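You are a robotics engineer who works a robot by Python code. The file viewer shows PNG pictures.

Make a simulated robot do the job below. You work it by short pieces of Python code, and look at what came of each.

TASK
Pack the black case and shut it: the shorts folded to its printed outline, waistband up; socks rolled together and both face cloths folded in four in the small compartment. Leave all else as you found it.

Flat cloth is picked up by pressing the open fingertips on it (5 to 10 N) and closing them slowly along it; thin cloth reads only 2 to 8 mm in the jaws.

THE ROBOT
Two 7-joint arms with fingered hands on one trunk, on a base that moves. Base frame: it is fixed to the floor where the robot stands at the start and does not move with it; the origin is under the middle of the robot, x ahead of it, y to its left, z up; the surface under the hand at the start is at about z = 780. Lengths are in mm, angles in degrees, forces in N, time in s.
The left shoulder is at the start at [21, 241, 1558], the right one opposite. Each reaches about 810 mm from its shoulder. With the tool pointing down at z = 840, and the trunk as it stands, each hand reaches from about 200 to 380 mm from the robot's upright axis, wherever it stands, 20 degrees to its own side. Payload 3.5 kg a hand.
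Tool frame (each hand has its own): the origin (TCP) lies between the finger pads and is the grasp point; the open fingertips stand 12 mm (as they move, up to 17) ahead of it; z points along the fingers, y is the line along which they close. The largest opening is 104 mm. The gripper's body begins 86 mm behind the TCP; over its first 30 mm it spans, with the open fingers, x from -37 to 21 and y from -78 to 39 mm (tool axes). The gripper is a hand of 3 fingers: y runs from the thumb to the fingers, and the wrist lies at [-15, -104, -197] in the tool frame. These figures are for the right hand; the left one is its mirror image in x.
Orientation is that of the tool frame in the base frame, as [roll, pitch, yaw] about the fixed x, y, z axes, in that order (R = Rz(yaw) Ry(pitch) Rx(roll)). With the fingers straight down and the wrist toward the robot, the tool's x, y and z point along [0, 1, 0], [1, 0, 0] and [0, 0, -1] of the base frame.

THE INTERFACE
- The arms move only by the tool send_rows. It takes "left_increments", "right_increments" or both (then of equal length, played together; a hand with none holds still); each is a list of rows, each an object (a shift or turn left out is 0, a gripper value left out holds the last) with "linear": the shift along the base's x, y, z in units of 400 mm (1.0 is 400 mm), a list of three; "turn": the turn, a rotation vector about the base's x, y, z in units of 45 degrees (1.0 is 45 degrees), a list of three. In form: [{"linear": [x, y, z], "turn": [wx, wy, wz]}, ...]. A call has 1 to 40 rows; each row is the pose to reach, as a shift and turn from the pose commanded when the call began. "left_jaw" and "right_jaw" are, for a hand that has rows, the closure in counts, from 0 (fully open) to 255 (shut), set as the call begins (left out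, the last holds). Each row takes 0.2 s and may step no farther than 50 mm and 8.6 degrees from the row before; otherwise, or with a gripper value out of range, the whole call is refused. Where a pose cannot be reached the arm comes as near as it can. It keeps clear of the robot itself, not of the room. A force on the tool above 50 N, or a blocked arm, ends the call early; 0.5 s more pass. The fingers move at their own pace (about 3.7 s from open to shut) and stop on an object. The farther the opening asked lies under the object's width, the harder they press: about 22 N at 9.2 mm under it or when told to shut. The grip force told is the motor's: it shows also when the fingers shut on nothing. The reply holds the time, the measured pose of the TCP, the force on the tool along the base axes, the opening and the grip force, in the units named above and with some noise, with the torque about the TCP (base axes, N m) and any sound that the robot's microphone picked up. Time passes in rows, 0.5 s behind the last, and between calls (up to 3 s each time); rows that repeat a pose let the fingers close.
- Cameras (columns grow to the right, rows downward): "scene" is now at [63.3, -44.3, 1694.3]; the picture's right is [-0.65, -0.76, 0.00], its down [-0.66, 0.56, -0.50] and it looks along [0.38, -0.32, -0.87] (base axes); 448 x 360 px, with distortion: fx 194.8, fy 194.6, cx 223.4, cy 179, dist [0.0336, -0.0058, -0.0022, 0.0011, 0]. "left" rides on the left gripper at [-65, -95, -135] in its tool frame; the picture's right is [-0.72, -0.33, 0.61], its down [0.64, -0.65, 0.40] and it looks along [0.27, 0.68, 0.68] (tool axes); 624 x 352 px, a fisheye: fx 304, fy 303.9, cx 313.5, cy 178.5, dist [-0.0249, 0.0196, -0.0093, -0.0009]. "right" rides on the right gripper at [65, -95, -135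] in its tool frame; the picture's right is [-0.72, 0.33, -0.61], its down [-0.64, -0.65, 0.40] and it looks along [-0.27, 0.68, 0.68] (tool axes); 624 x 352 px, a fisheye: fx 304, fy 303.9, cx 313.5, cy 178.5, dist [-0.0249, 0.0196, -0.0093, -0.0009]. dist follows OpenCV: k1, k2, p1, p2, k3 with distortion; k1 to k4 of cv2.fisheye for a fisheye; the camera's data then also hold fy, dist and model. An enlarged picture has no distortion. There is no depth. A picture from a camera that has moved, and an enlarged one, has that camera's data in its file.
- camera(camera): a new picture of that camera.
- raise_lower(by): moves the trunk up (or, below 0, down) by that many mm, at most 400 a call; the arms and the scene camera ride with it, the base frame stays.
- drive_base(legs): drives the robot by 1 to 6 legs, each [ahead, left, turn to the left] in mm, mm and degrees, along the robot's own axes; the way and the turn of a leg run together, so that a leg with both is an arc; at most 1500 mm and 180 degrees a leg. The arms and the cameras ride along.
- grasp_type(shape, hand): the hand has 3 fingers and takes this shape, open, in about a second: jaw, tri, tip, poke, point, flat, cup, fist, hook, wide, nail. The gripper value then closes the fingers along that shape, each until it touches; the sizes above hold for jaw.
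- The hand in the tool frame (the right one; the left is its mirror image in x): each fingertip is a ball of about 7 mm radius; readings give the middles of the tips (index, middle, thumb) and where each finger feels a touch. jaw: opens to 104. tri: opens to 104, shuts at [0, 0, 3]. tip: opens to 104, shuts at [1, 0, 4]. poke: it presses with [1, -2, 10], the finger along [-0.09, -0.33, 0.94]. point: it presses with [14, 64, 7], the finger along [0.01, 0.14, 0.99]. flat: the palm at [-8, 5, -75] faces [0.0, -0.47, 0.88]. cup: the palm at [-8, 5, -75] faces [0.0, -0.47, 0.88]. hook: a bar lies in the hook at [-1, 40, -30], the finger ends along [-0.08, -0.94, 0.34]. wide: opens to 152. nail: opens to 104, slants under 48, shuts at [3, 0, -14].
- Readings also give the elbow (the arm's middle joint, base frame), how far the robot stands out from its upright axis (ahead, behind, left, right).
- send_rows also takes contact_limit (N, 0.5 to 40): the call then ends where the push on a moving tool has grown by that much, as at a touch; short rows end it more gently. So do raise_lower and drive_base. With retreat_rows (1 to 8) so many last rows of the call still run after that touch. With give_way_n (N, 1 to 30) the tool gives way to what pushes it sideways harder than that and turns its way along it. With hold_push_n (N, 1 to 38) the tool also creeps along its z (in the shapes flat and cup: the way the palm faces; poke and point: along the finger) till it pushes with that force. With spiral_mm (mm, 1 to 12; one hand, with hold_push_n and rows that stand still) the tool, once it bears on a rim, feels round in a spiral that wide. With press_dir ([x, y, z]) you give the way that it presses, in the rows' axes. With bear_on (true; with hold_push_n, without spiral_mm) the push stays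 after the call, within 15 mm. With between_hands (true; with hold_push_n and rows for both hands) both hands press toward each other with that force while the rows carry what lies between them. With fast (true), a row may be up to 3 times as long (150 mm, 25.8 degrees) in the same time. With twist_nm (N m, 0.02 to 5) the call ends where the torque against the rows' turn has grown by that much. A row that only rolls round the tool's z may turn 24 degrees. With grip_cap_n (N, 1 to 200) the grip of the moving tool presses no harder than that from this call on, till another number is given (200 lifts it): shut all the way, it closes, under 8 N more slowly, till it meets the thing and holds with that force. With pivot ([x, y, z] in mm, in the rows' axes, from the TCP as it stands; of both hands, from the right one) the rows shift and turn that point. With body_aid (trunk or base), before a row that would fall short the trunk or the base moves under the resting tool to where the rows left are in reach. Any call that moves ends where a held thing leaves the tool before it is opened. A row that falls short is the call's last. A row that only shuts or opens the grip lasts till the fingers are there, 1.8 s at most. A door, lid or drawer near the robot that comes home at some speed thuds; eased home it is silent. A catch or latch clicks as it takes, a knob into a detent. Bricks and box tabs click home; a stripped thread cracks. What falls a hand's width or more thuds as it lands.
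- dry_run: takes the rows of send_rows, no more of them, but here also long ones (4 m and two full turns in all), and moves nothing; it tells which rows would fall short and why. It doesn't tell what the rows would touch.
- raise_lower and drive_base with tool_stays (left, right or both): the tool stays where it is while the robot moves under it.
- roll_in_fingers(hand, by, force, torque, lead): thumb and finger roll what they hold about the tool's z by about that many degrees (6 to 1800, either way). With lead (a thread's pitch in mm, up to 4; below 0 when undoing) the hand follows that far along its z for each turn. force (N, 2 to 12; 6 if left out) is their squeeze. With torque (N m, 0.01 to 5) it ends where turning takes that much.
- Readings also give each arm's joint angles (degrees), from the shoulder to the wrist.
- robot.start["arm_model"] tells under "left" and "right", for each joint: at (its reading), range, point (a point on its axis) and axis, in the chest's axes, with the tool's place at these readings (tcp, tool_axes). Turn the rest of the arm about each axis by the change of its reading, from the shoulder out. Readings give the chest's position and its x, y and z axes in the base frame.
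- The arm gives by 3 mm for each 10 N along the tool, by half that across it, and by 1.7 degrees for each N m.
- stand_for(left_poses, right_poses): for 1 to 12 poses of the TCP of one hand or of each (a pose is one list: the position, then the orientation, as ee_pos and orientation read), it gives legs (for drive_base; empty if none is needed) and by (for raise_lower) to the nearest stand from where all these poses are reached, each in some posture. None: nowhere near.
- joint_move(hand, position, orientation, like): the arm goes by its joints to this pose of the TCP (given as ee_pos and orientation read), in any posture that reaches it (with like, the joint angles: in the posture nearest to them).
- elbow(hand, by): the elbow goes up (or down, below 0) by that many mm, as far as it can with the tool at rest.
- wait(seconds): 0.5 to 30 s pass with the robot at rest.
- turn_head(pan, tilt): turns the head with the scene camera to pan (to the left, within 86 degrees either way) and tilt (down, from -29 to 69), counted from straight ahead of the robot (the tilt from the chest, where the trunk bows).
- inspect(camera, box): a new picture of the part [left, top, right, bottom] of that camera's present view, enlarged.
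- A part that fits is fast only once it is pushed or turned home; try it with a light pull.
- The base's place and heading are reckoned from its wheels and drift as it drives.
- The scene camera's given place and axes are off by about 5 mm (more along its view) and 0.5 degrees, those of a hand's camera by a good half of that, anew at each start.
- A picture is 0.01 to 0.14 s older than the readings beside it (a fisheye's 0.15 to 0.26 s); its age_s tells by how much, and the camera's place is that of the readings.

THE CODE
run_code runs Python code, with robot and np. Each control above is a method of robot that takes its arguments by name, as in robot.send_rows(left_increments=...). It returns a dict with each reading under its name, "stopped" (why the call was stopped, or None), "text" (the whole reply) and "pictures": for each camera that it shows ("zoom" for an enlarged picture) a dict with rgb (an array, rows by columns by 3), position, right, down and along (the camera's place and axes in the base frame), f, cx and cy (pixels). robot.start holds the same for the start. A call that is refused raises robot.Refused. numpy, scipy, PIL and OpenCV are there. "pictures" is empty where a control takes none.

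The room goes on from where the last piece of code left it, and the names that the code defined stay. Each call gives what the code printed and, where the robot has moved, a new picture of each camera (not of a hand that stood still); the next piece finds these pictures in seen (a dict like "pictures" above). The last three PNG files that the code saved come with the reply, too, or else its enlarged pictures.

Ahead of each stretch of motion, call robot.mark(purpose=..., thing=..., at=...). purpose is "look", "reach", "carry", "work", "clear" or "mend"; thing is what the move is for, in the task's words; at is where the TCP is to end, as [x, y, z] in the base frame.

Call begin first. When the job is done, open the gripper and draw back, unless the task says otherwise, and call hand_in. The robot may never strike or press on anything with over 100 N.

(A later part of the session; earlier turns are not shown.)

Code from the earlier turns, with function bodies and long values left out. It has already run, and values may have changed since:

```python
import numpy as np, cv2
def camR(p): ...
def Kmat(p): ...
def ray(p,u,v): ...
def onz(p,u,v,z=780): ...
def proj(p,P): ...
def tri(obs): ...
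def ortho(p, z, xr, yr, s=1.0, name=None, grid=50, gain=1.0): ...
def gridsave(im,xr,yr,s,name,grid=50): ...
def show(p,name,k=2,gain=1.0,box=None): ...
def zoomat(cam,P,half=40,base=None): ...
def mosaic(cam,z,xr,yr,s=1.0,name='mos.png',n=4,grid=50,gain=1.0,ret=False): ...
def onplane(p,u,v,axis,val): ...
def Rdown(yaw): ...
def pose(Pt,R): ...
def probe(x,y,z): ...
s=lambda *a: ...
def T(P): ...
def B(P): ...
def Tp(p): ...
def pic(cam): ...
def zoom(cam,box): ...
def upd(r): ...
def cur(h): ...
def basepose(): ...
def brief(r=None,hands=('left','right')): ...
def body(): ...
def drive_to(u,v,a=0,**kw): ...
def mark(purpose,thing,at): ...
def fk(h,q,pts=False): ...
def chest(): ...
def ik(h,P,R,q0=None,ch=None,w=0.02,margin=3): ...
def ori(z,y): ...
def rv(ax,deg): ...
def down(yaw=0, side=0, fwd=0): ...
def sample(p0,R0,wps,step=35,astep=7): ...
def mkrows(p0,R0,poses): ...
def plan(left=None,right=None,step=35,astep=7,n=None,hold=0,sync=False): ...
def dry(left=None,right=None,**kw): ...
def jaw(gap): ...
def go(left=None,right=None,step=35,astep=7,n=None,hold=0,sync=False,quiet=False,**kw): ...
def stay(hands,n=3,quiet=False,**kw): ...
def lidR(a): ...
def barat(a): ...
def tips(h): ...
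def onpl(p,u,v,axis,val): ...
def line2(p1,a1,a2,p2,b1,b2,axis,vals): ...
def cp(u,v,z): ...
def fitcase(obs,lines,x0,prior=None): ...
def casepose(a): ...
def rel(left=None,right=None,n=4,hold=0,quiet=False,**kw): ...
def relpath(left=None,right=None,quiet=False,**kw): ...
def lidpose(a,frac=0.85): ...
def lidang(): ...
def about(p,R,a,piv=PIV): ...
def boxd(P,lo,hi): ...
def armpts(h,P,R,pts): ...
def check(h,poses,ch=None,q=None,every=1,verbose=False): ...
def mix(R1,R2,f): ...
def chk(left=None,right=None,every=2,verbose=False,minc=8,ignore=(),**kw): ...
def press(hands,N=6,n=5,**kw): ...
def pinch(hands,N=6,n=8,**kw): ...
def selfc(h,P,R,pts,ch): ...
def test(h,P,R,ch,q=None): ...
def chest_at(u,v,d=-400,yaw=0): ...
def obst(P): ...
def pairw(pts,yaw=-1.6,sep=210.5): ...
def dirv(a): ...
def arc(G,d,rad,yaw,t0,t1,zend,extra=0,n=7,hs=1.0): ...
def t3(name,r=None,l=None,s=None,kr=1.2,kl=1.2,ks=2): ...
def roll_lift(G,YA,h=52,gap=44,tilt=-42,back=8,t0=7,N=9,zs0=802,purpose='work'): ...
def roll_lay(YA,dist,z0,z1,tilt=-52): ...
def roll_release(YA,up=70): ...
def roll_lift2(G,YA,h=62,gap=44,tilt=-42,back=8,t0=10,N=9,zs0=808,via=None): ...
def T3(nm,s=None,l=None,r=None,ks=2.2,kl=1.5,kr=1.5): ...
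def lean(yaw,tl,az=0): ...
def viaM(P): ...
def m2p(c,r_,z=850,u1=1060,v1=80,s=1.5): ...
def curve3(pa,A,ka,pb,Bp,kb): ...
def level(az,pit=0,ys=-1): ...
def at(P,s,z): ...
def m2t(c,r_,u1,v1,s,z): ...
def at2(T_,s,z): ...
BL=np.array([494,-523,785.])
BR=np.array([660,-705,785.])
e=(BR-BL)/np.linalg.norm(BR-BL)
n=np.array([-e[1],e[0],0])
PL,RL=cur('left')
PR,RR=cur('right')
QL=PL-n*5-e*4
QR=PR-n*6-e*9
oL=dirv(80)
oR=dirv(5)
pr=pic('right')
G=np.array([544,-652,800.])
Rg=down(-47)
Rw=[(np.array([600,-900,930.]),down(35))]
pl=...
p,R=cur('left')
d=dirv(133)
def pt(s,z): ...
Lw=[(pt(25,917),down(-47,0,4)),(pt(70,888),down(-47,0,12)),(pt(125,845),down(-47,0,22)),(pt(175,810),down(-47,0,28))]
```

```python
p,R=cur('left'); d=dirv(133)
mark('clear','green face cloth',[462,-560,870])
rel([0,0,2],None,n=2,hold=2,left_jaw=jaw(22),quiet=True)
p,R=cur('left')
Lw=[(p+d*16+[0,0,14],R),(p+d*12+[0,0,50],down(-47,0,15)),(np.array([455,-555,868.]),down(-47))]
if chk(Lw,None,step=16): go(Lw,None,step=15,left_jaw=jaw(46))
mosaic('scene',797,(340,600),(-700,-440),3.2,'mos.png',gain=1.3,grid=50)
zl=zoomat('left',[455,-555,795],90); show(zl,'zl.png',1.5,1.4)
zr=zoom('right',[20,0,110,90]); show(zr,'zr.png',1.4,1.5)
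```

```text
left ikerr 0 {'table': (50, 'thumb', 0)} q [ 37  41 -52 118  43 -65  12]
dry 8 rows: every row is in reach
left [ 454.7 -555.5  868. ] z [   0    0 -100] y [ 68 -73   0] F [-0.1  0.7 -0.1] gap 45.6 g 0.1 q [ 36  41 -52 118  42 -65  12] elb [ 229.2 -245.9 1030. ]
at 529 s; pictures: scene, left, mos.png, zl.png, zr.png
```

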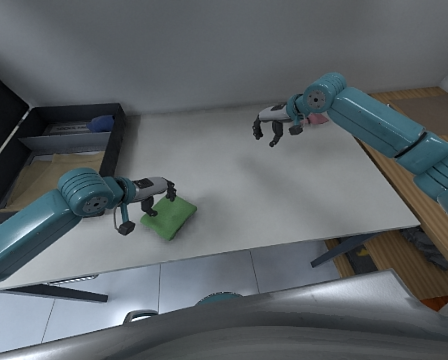

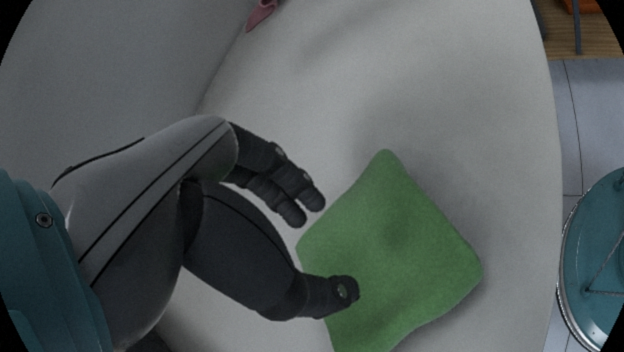

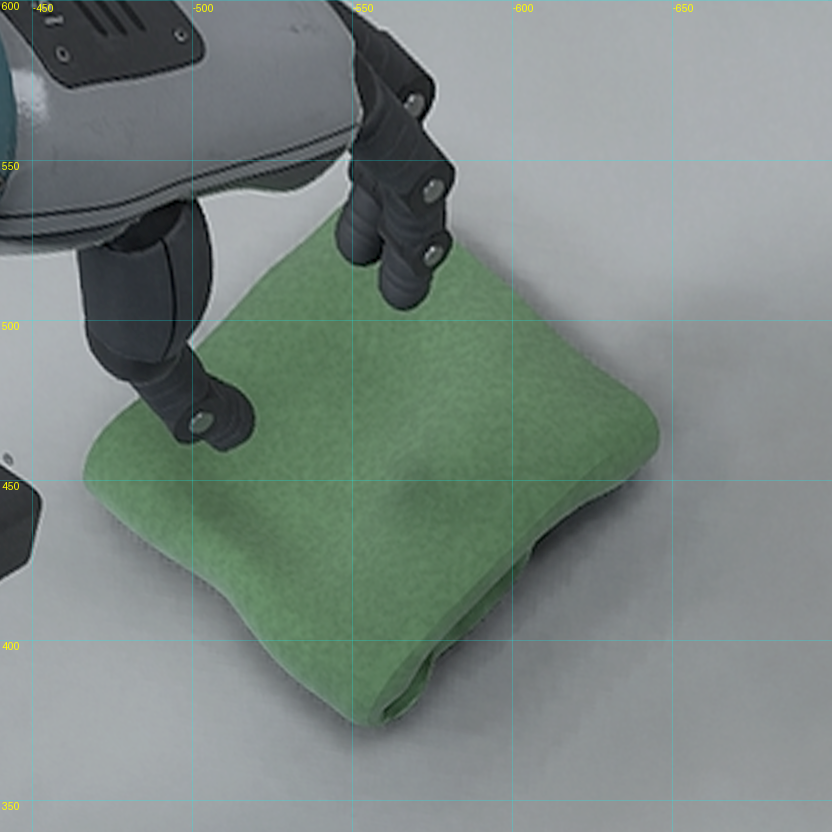

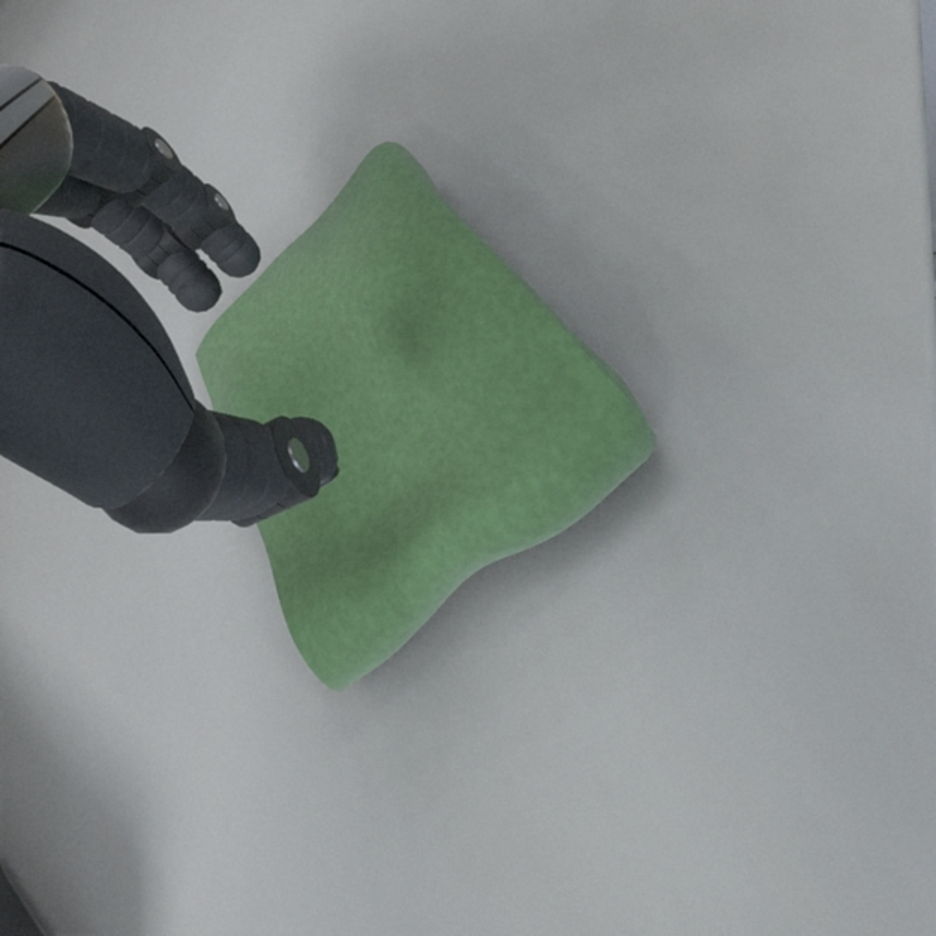

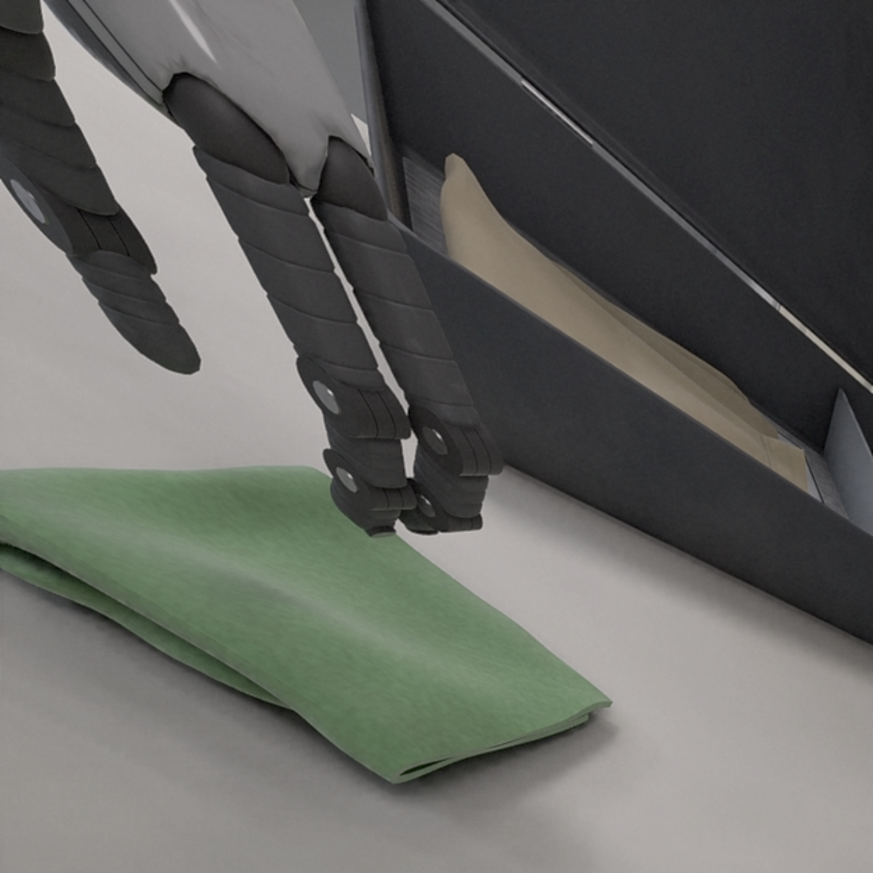

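```python
zr=zoom('right',[0,35,95,95]); show(zr,'zr.png',1.7,1.6)
zs=zoomat('scene',[440,-590,795],22); show(zs,'zs.png',2.4,1.6)
zl=zoomat('left',[440,-570,795],65); show(zl,'zl.png',1.5,1.6)
```

```text
at 529 s; pictures: zr.png, zs.png, zl.png
```

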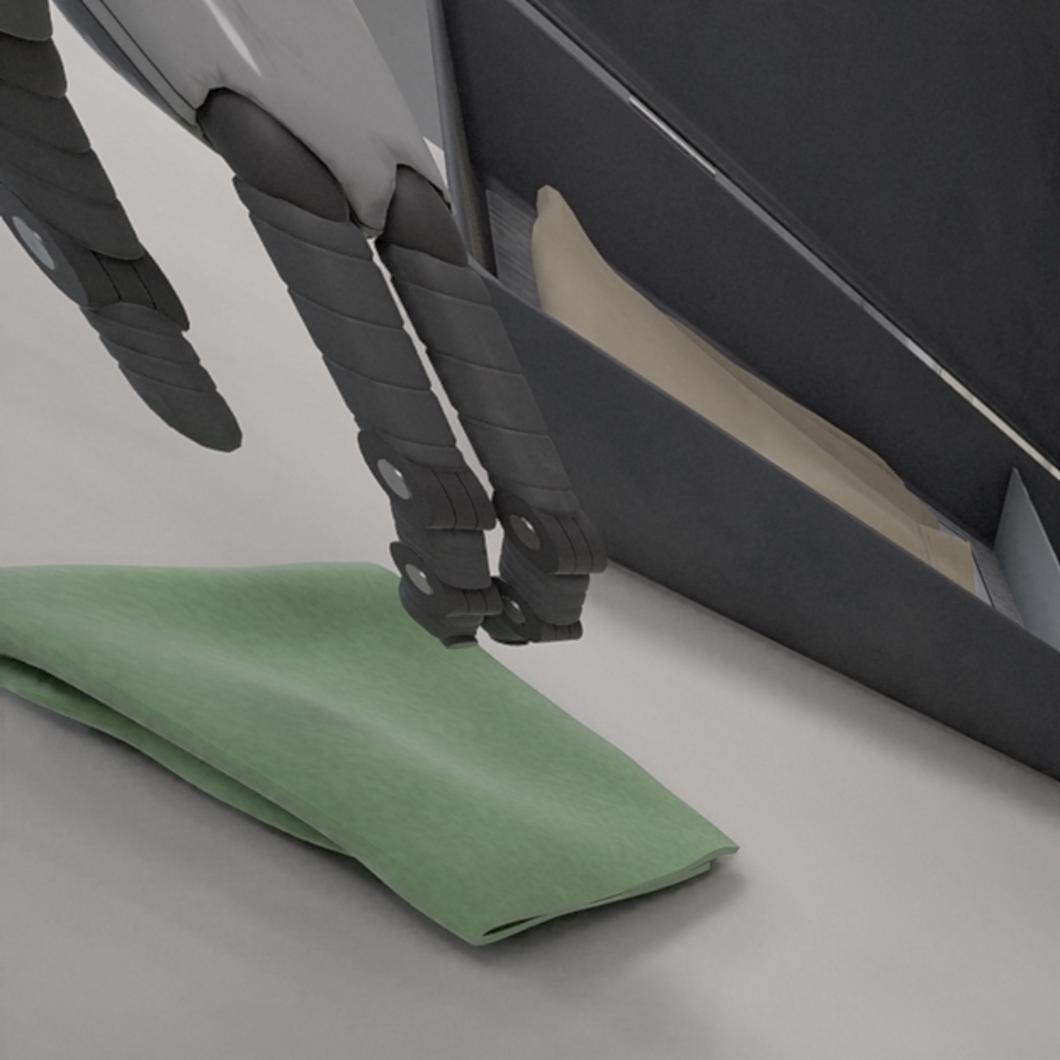

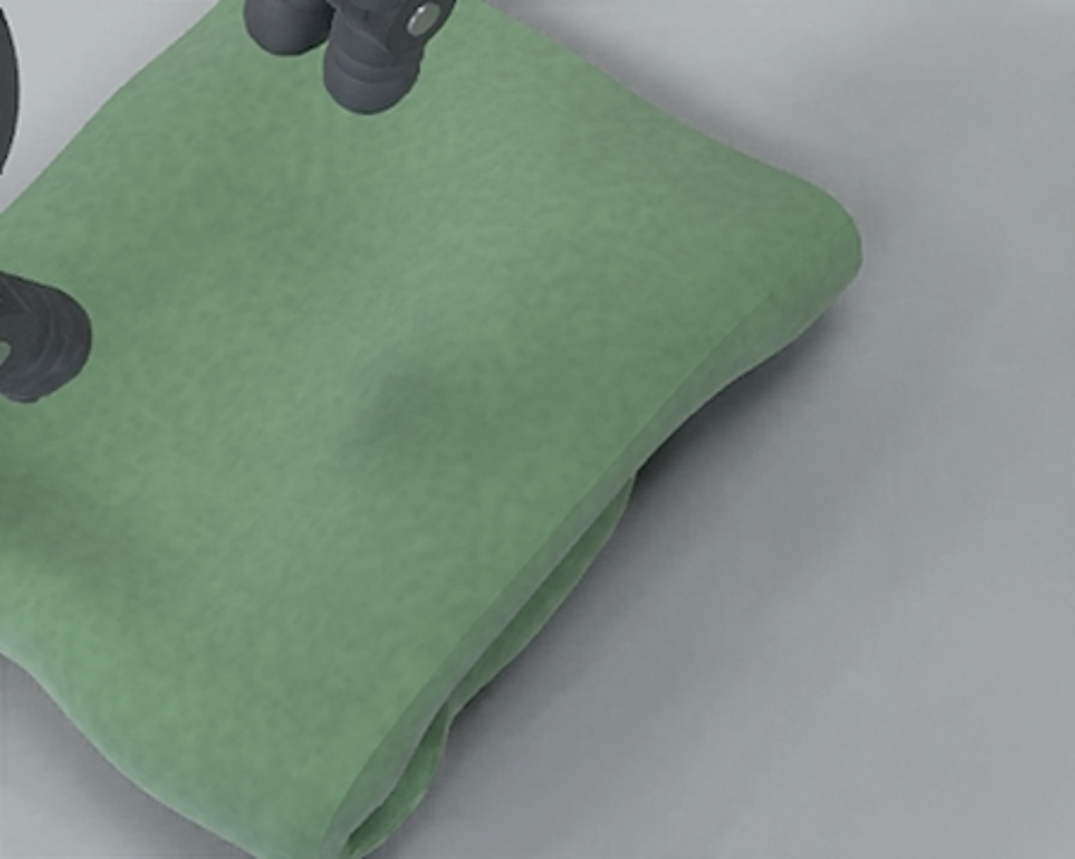

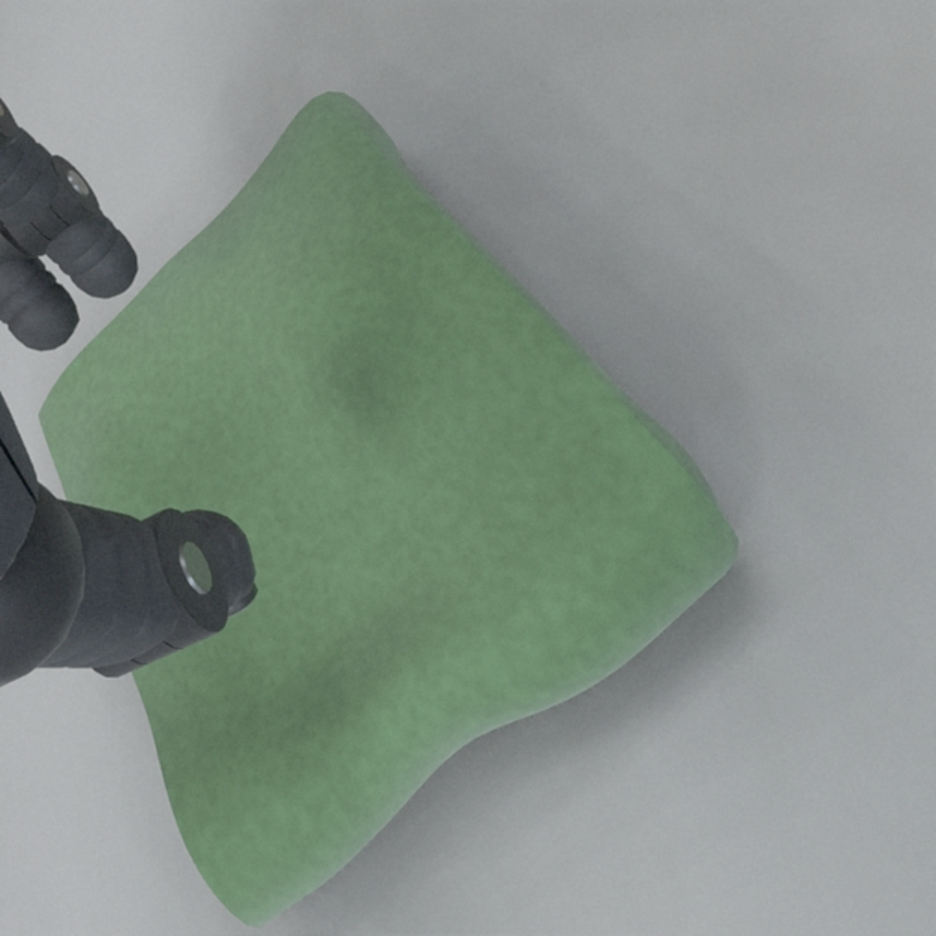

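```python
A1=T3('T fold corner',s=(855,245),l=(333,93),r=(480,940),ks=2.4,kr=1.7)
A2=T3('T open corner',l=(40,413),r=(737,850),kr=1.7)
M=(A1+A2)/2; ee=(A2-A1); YA=np.degrees(np.arctan2(-ee[0],ee[1])); print(M,YA,np.linalg.norm(ee))
no=dirv(YA); G=M-no*4; G[2]=803; Rg=down(YA,0,-8)
mark('mend','green face cloth',G)
Lw=[(G+[0,0,30],Rg),(G,Rg)]
if chk(Lw,None,step=18):
    go(Lw,None,step=16,left_jaw=jaw(30),quiet=True)
    rel([0,0,-6],None,n=3,hold=4,hold_push_n=6,press_dir=[0,0,-1])
    pinch('left',6,7,press_dir=[0,0,-1])
    go([(G-no*15+[0,0,55],Rg)],None,step=14)
    zr=zoomat('right',G+[0,0,30],50); show(zr,'zr.png',1.5,1.6)
    zl=zoomat('left',G+[0,0,30],100); show(zl,'zl.png',1.5,1.5)
```

```text
T fold corner [ 464.  -648.   800.6] [3.4, 2.6, 1.5]
T open corner [ 550.7 -557.3  788.8] [0.2, 0.2]
[ 507.3 -602.6  794.7] -43.676803315779374 126.03457820029216
left ikerr 0 {'table': (55, 'knuckle', 5)} q [ 43  24 -58  93  38 -66  10]
dry 6 rows: every row is in reach
left [ 505.5 -599.8  797.2] z [-10  10 -99] y [ 71 -69 -14] F [-1.1 -0.   5.7] gap 31.3 g 0.0 q [ 42  24 -58  92  38 -65   9] elb [ 274.2 -328.1 1009. ]
left [ 505.8 -600.   797.3] z [-10  10 -99] y [ 72 -69 -14] F [-0.8  1.   6.7] gap 0.0 g 20.0 q [ 42  24 -58  92  38 -65   9] elb [ 274.2 -328.1 1009. ]
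left [ 492.5 -589.1  855.6] z [-10  10 -99] y [ 71 -69 -14] F [0.3 0.2 0.1] gap 0.0 g 20.2 q [ 45  28 -55 104  41 -74  13] elb [ 277.8 -307.8 1023. ]
at 537 s; pictures: scene, left, zr.png, zl.png
```

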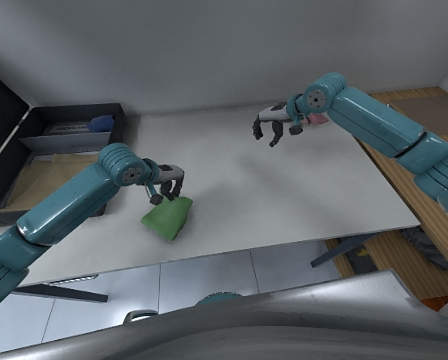

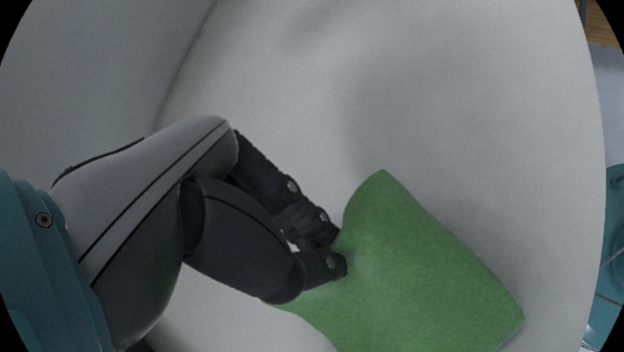

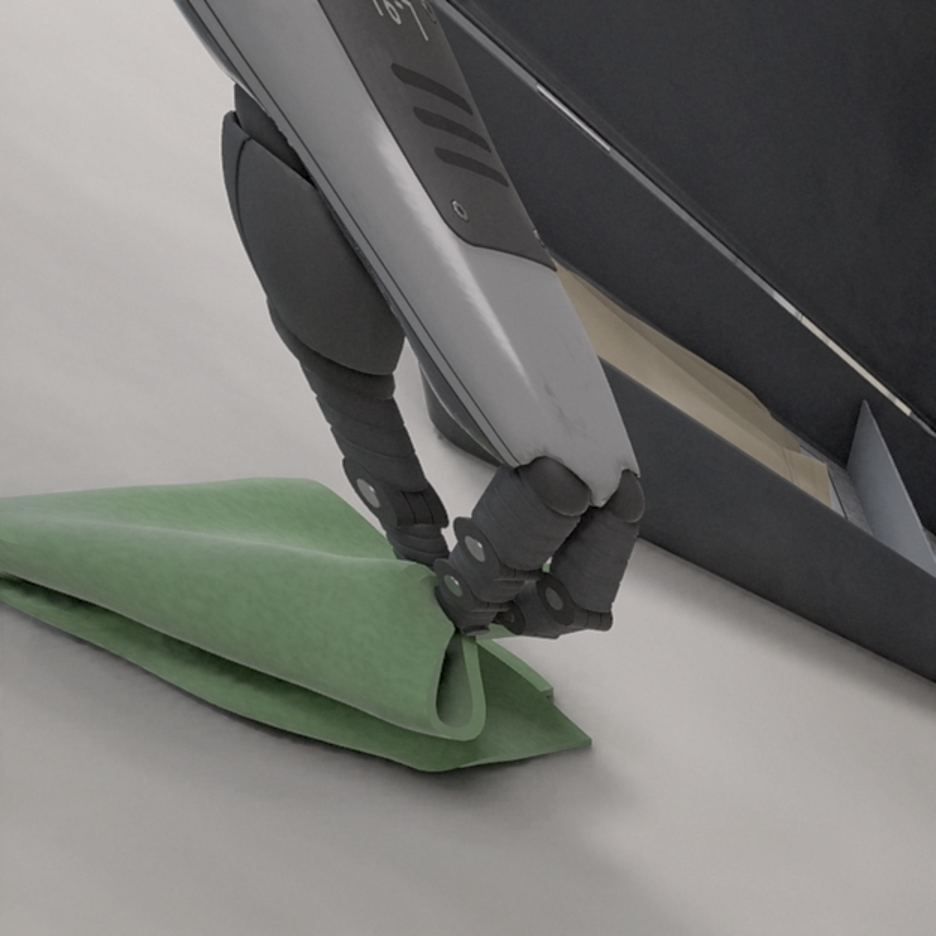

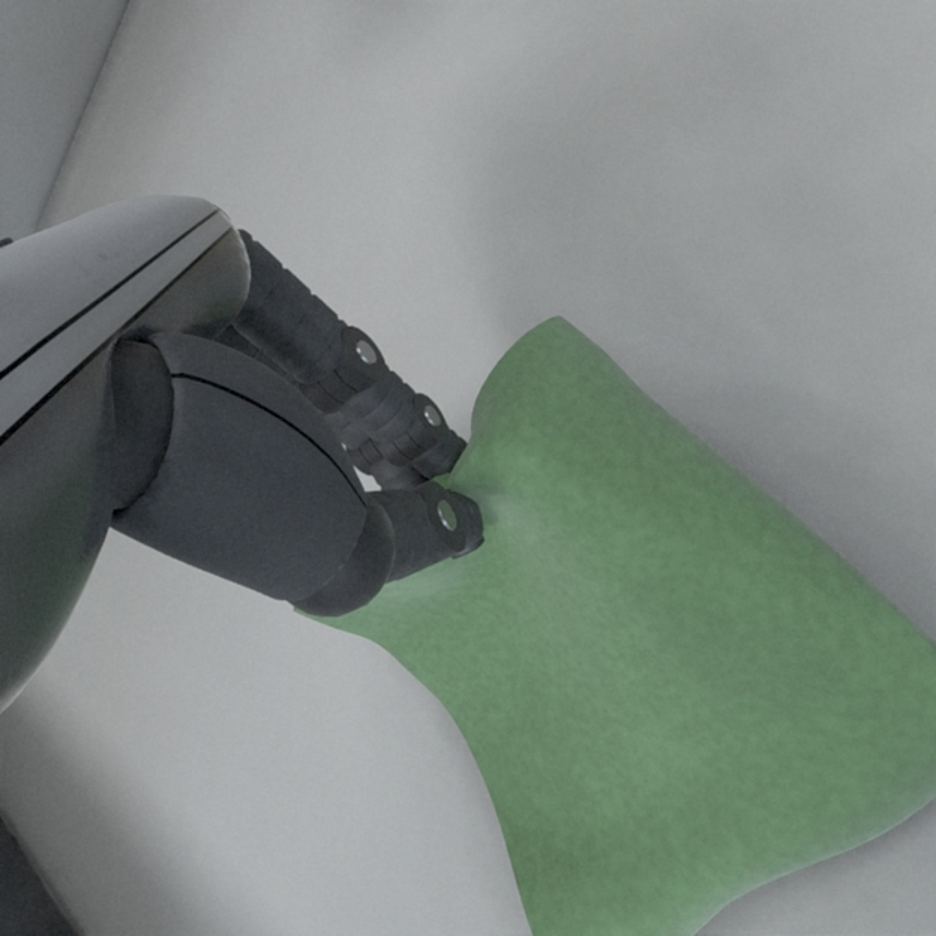

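```python
p,R=cur('left')
Lw=[(G-no*55+[0,0,88],down(YA,0,-4)),(G-no*110+[0,0,100],down(YA,0,0))]
if chk(Lw,None,step=16):
    go(Lw,None,step=15)
    mosaic('scene',790,(340,600),(-700,-440),3.2,'mos.png',gain=1.3,grid=50)
    zr=zoomat('right',[470,-570,820],48); show(zr,'zr.png',1.6,1.6)
    zl=zoomat('left',[470,-570,800],100); show(zl,'zl.png',1.5,1.5)
```

```text
left ikerr 0 {} q [ 33  49 -46 130  44 -68  18]
dry 7 rows: every row is in reach
left [ 424.7 -523.9  902.4] z [   0    0 -100] y [ 73 -69   0] F [ 0.   0.  -0.1] gap 0.0 g 20.5 q [ 33  49 -46 130  44 -69  18] elb [ 205.7 -214.3 1048. ]
at 540 s; pictures: scene, left, mos.png, zr.png, zl.png
```

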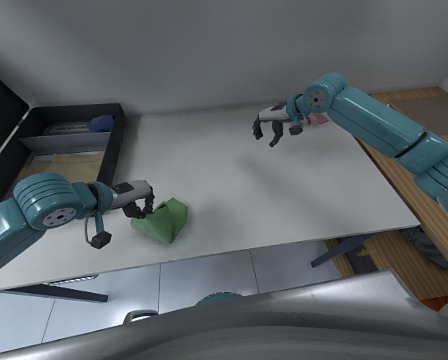

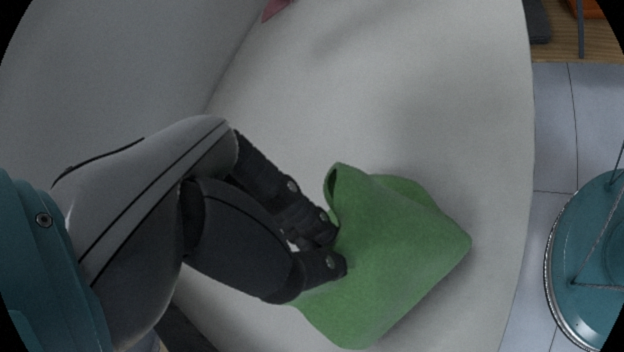

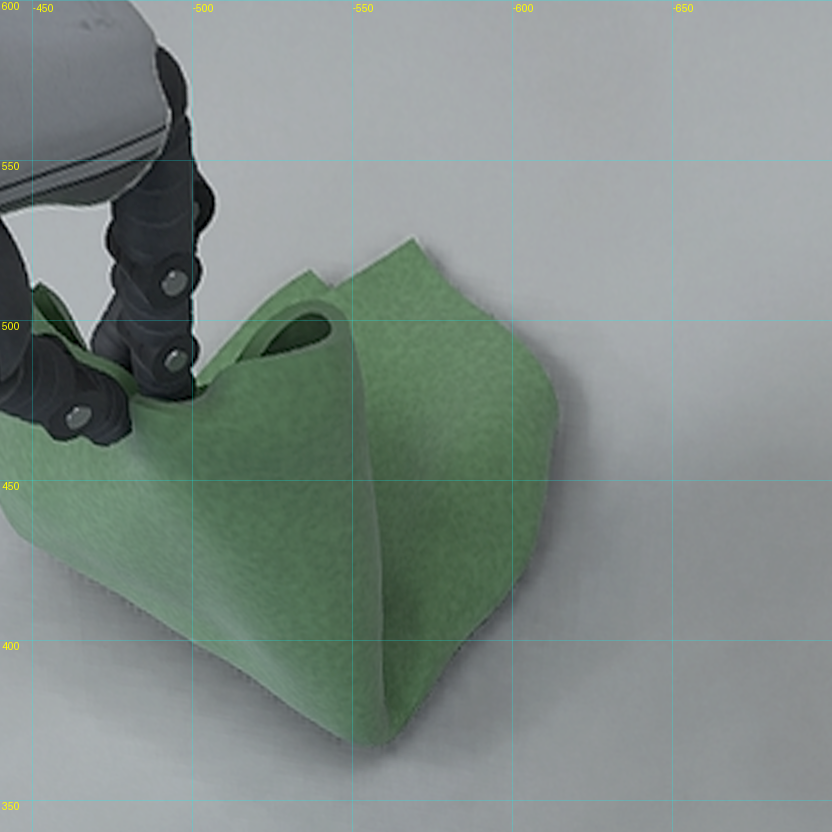

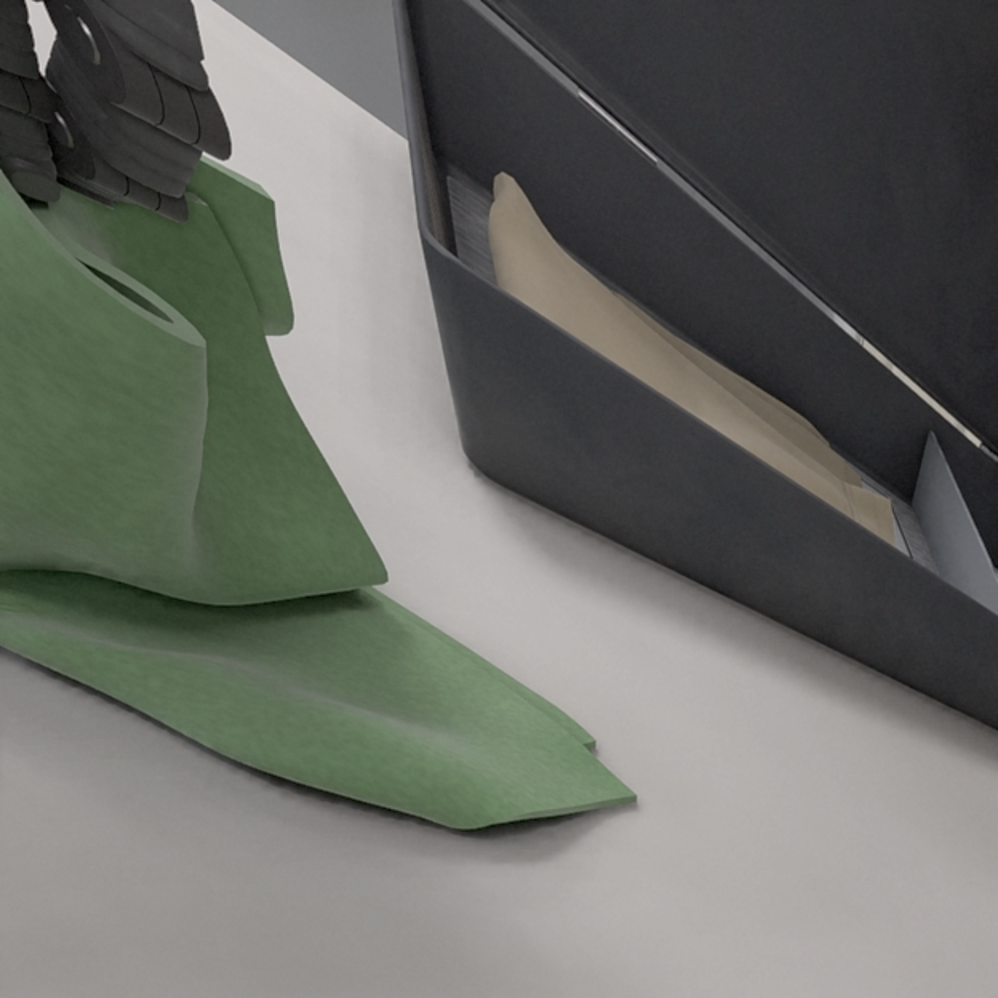

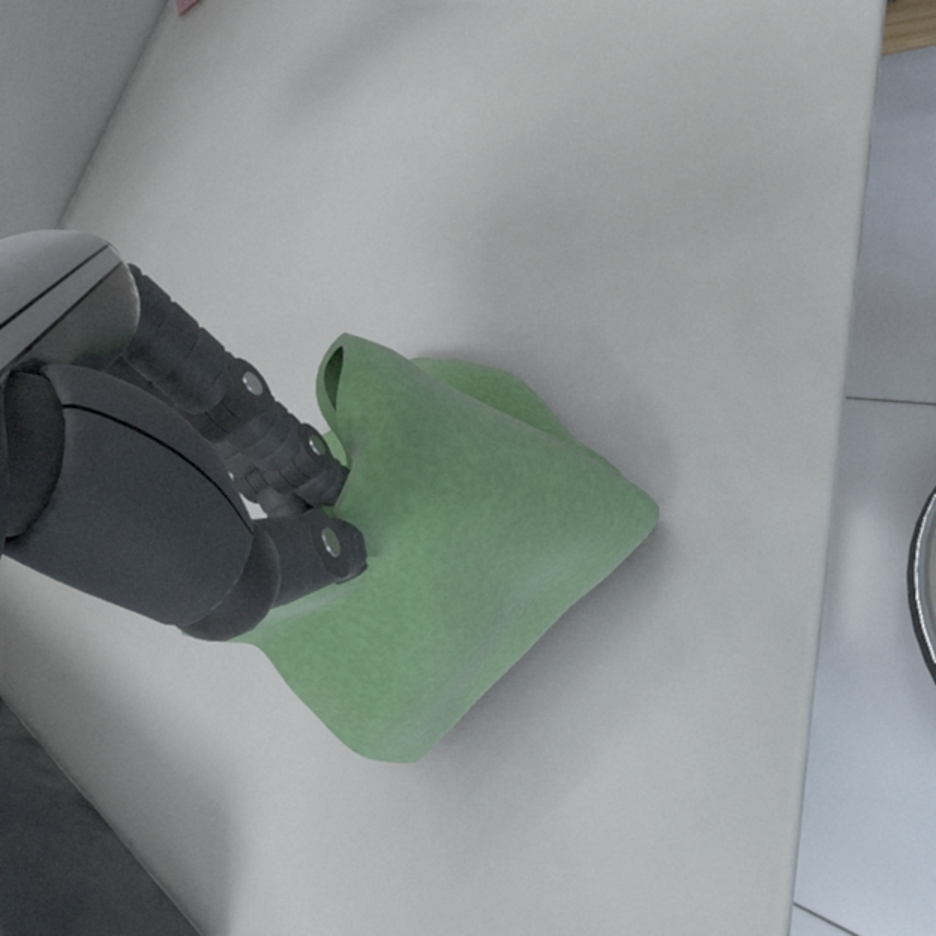

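```python
Lw=[(np.array([470,-560,975.]),down(YA,0,3)),(np.array([540,-635,1048.]),down(YA,0,0))]
if chk(Lw,None,step=24):
    go(Lw,None,step=22,hold=2)
    zs=zoomat('scene',[540,-635,930],60); show(zs,'zs.png',2.2,1.4)
    zr=zoomat('right',[540,-635,870],80); show(zr,'zr.png',1.6,1.6)
    zl=pic('left'); show(zl,'zl.png',1.5,1.5)
```

```text
left ikerr 0 {} q [ 66  20 -48 104  53 -88  19]
dry 10 rows: every row is in reach
left [ 539.9 -635.1 1048. ] z [   0    0 -100] y [ 72 -69   0] F [-0.2  1.2  0.5] gap 0.0 g 20.3 q [ 66  20 -48 104  52 -88  18] elb [ 353.6 -344.2 1101. ]
at 543 s; pictures: scene, left, zs.png, zr.png, zl.png
```

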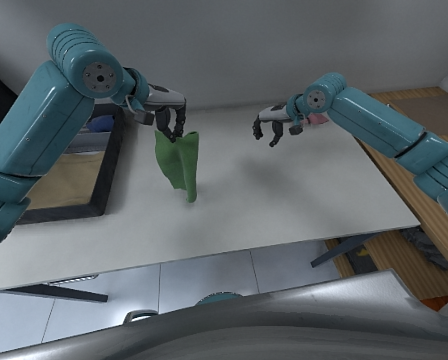

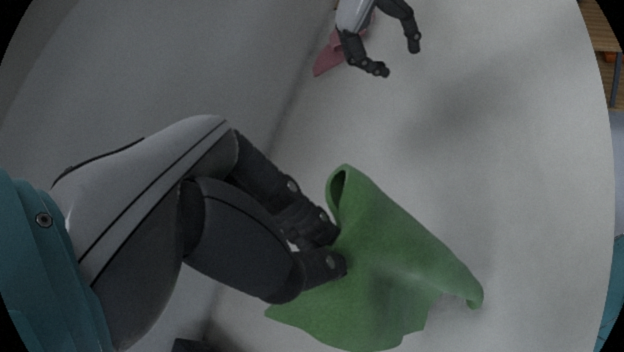

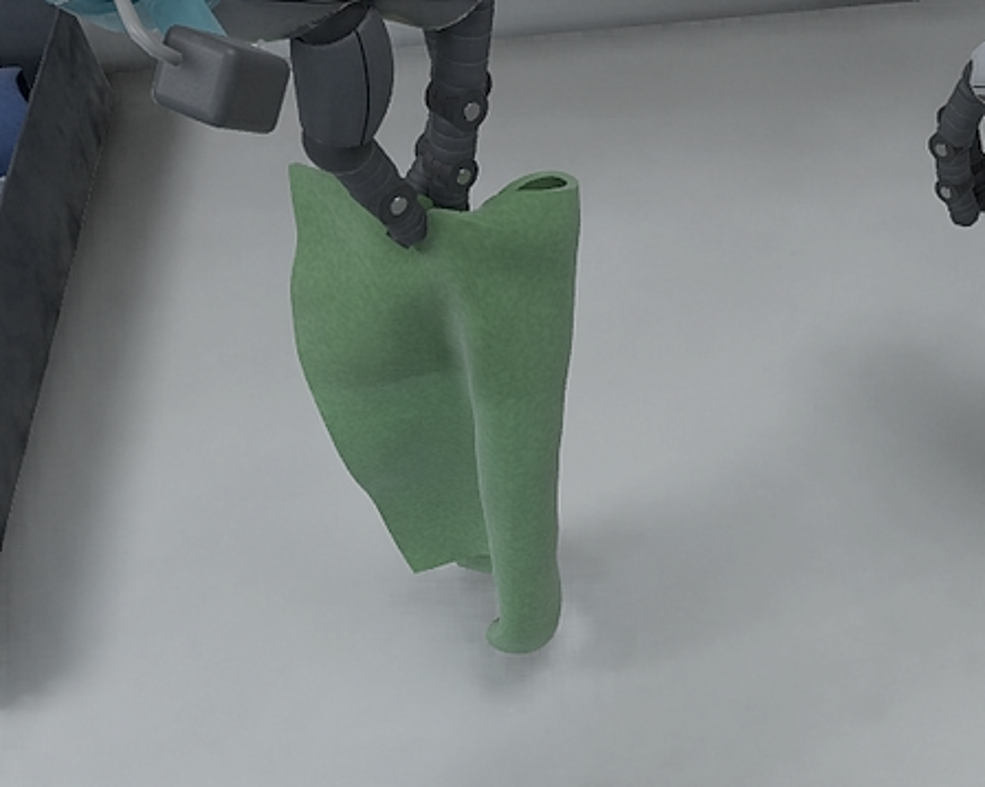

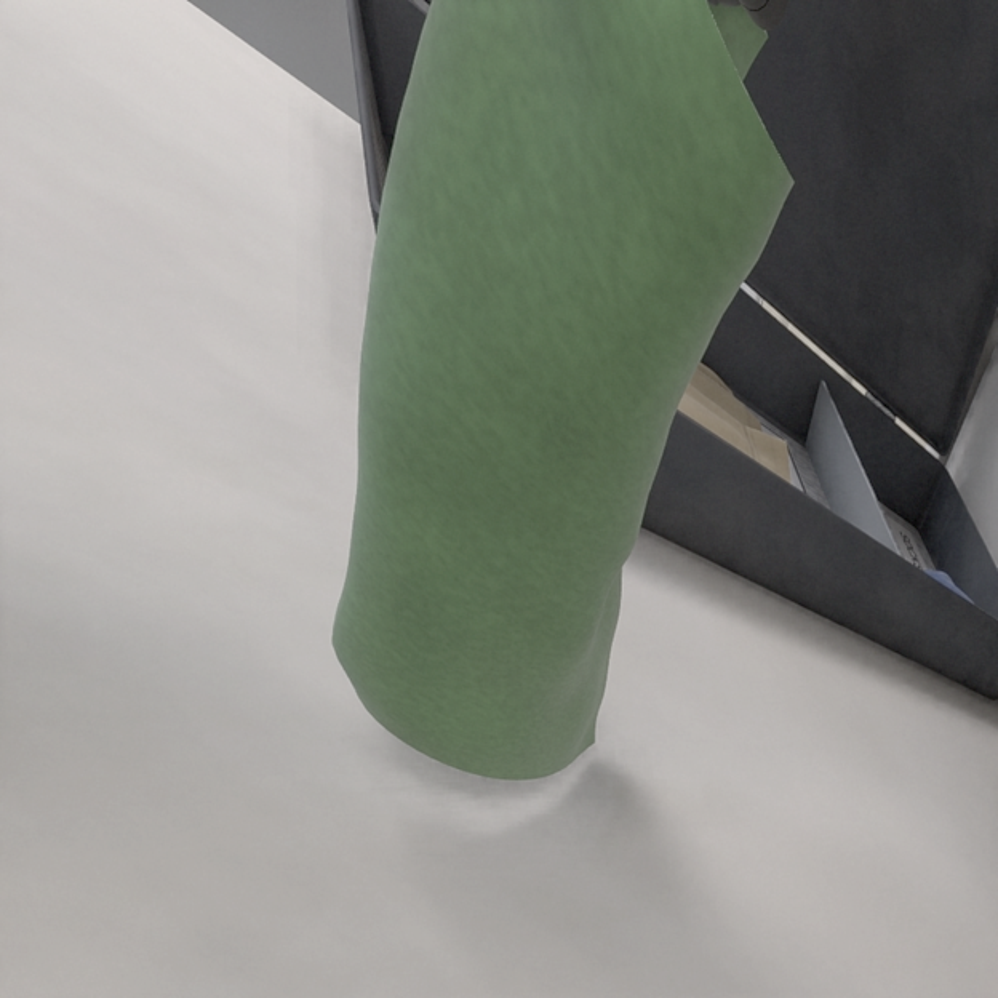

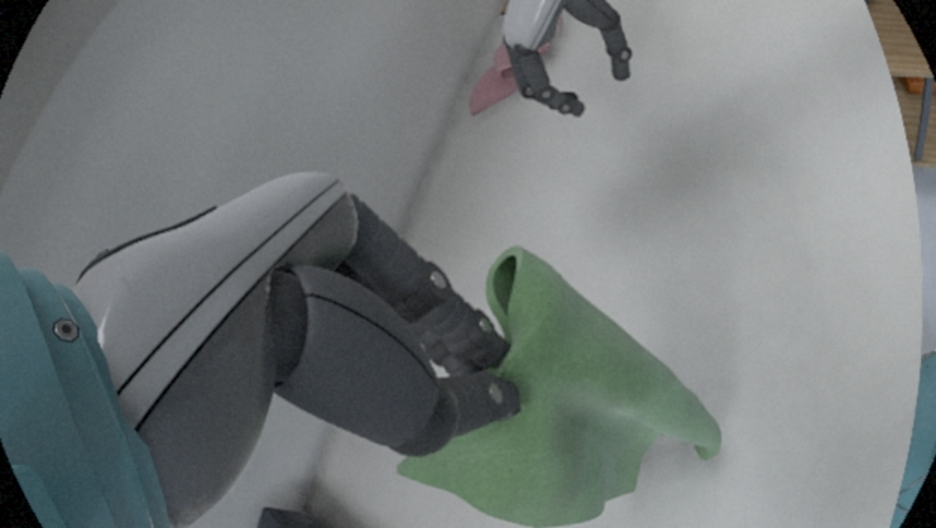

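```python
print(onz(zs,415/2.2,572/2.2,810),onz(zs,490/2.2,632/2.2,810))
d=dirv(-54); P0=np.array([462,-528,0.]); Rg=down(-48)
def pt(s,z): Q=P0+d*s; return np.array([Q[0],Q[1],z])
mark('work','green face cloth',pt(20,808))
Lw0=[(pt(0,1046),Rg)]
Lw=[(pt(15,1026),Rg),(pt(50,1005),Rg),(pt(110,960),Rg),(pt(180,895),Rg),(pt(200,880),Rg)]
if chk(Lw0+Lw,None,step=20):
    go(Lw0,None,step=18,hold=2,quiet=True)
    go(Lw,None,step=15)
    mosaic('scene',788,(380,660),(-760,-460),3,'mos.png',gain=1.3,grid=50)
    zr=zoomat('right',pt(110,820),55); show(zr,'zr.png',1.6,1.6)
    zl=pic('left'); show(zl,'zl.png',1.5,1.5)
```

```text
[ 530.5 -576.6  810. ] [ 489.1 -612.2  810. ]
left ikerr 0 {} q [ 55  10 -56  78  42 -64   3]
dry 20 rows: every row is in reach
left [ 579.9 -689.2  879.7] z [   0    1 -100] y [ 66 -75   0] F [0.3 0.8 0.8] gap 0.0 g 20.0 q [ 55  10 -55  78  42 -64   2] elb [ 329.4 -400.8 1044. ]
at 549 s; pictures: scene, left, mos.png, zr.png, zl.png
```

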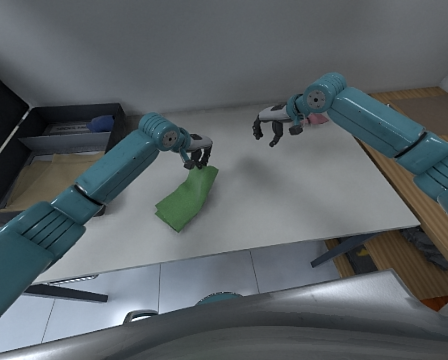

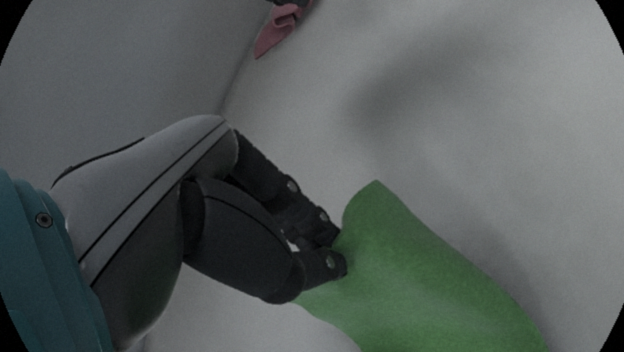

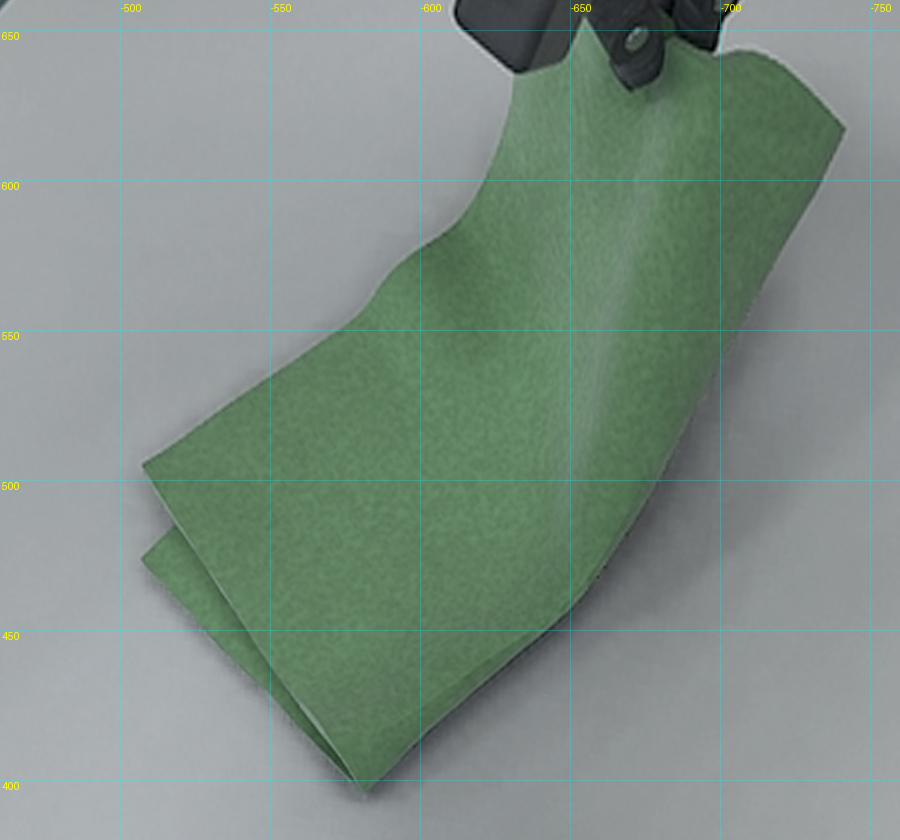

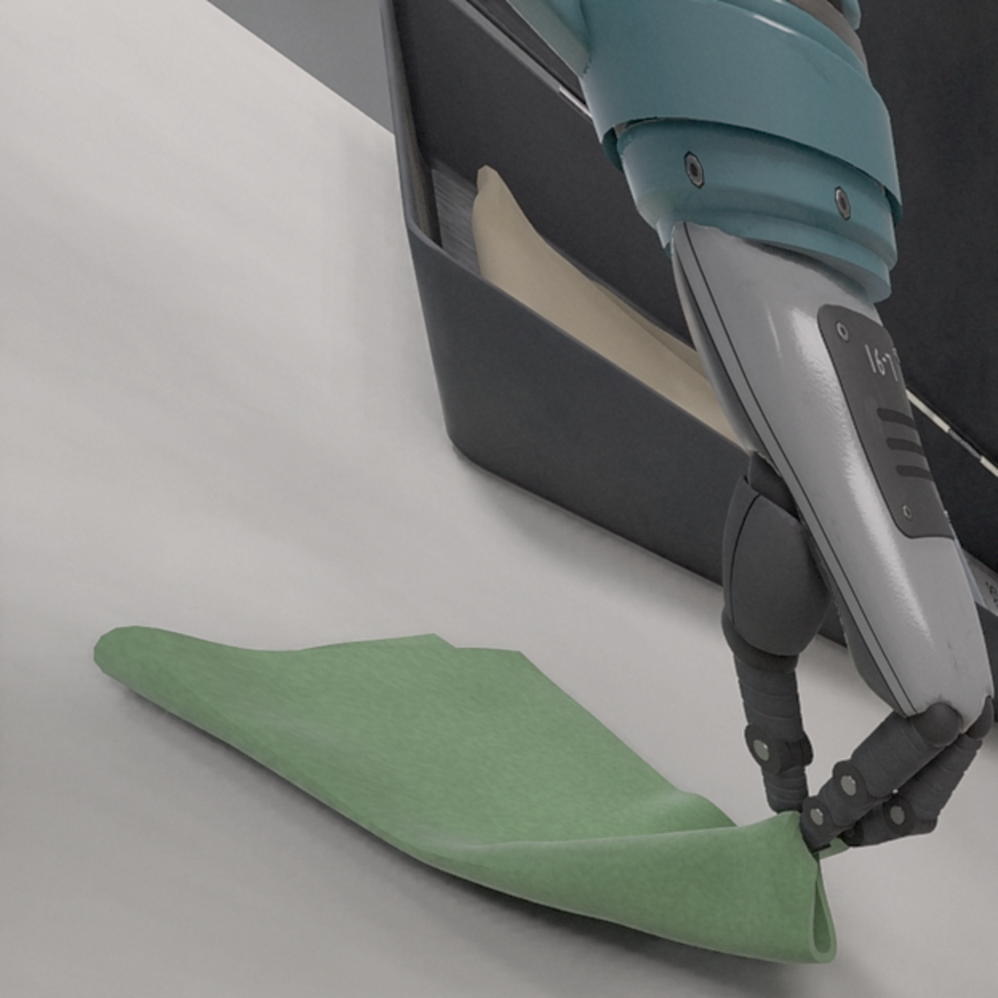

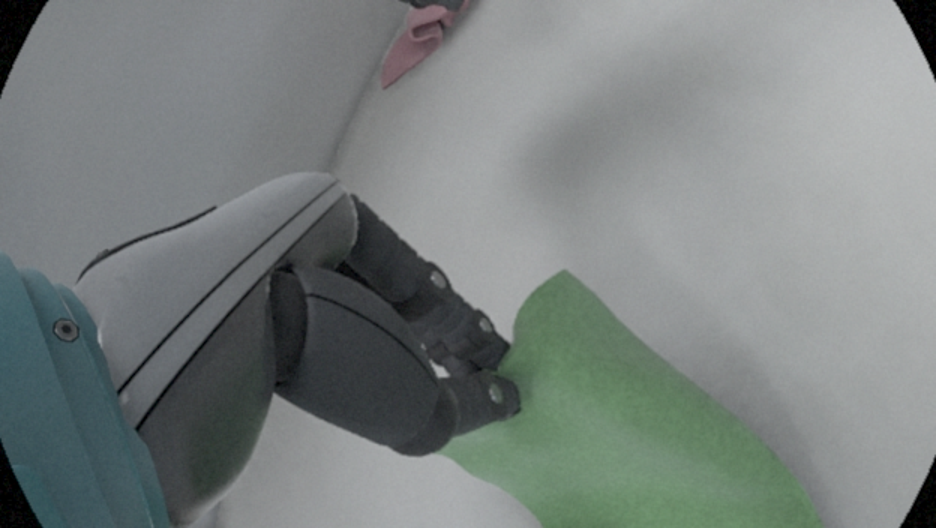

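```python
E0=np.array([444,-541,0.]); d=dirv(-49)
def pt(s,z): Q=E0+d*s; return np.array([Q[0],Q[1],z])
Lw=[(pt(150,893),down(-48,0,3)),(pt(100,888),down(-49,0,10)),(pt(58,862),down(-49,0,18)),(pt(30,828),down(-49,0,25)),(pt(25,816),down(-49,0,27))]
if chk(Lw,None,step=16):
    go(Lw,None,step=14)
    mosaic('scene',795,(360,620),(-720,-460),3.2,'mos.png',gain=1.3,grid=50)
    zr=zoomat('right',pt(60,810),45); show(zr,'zr.png',1.6,1.6)
    zl=zoomat('left',pt(40,800),100); show(zl,'zl.png',1.5,1.5)
```

```text
left ikerr 0 {'table': (45, 'thumb', 13)} q [ 19  47 -51 108  42 -16  -3]
dry 14 rows: every row is in reach
left [ 460.7 -559.   816.7] z [ 30 -34 -89] y [ 59 -67  45] F [-0.3  1.6  1. ] gap 0.0 g 19.7 q [ 19  47 -50 109  42 -16  -3] elb [ 158.4 -222.8 1017. ]
at 553 s; pictures: scene, left, mos.png, zr.png, zl.png
```

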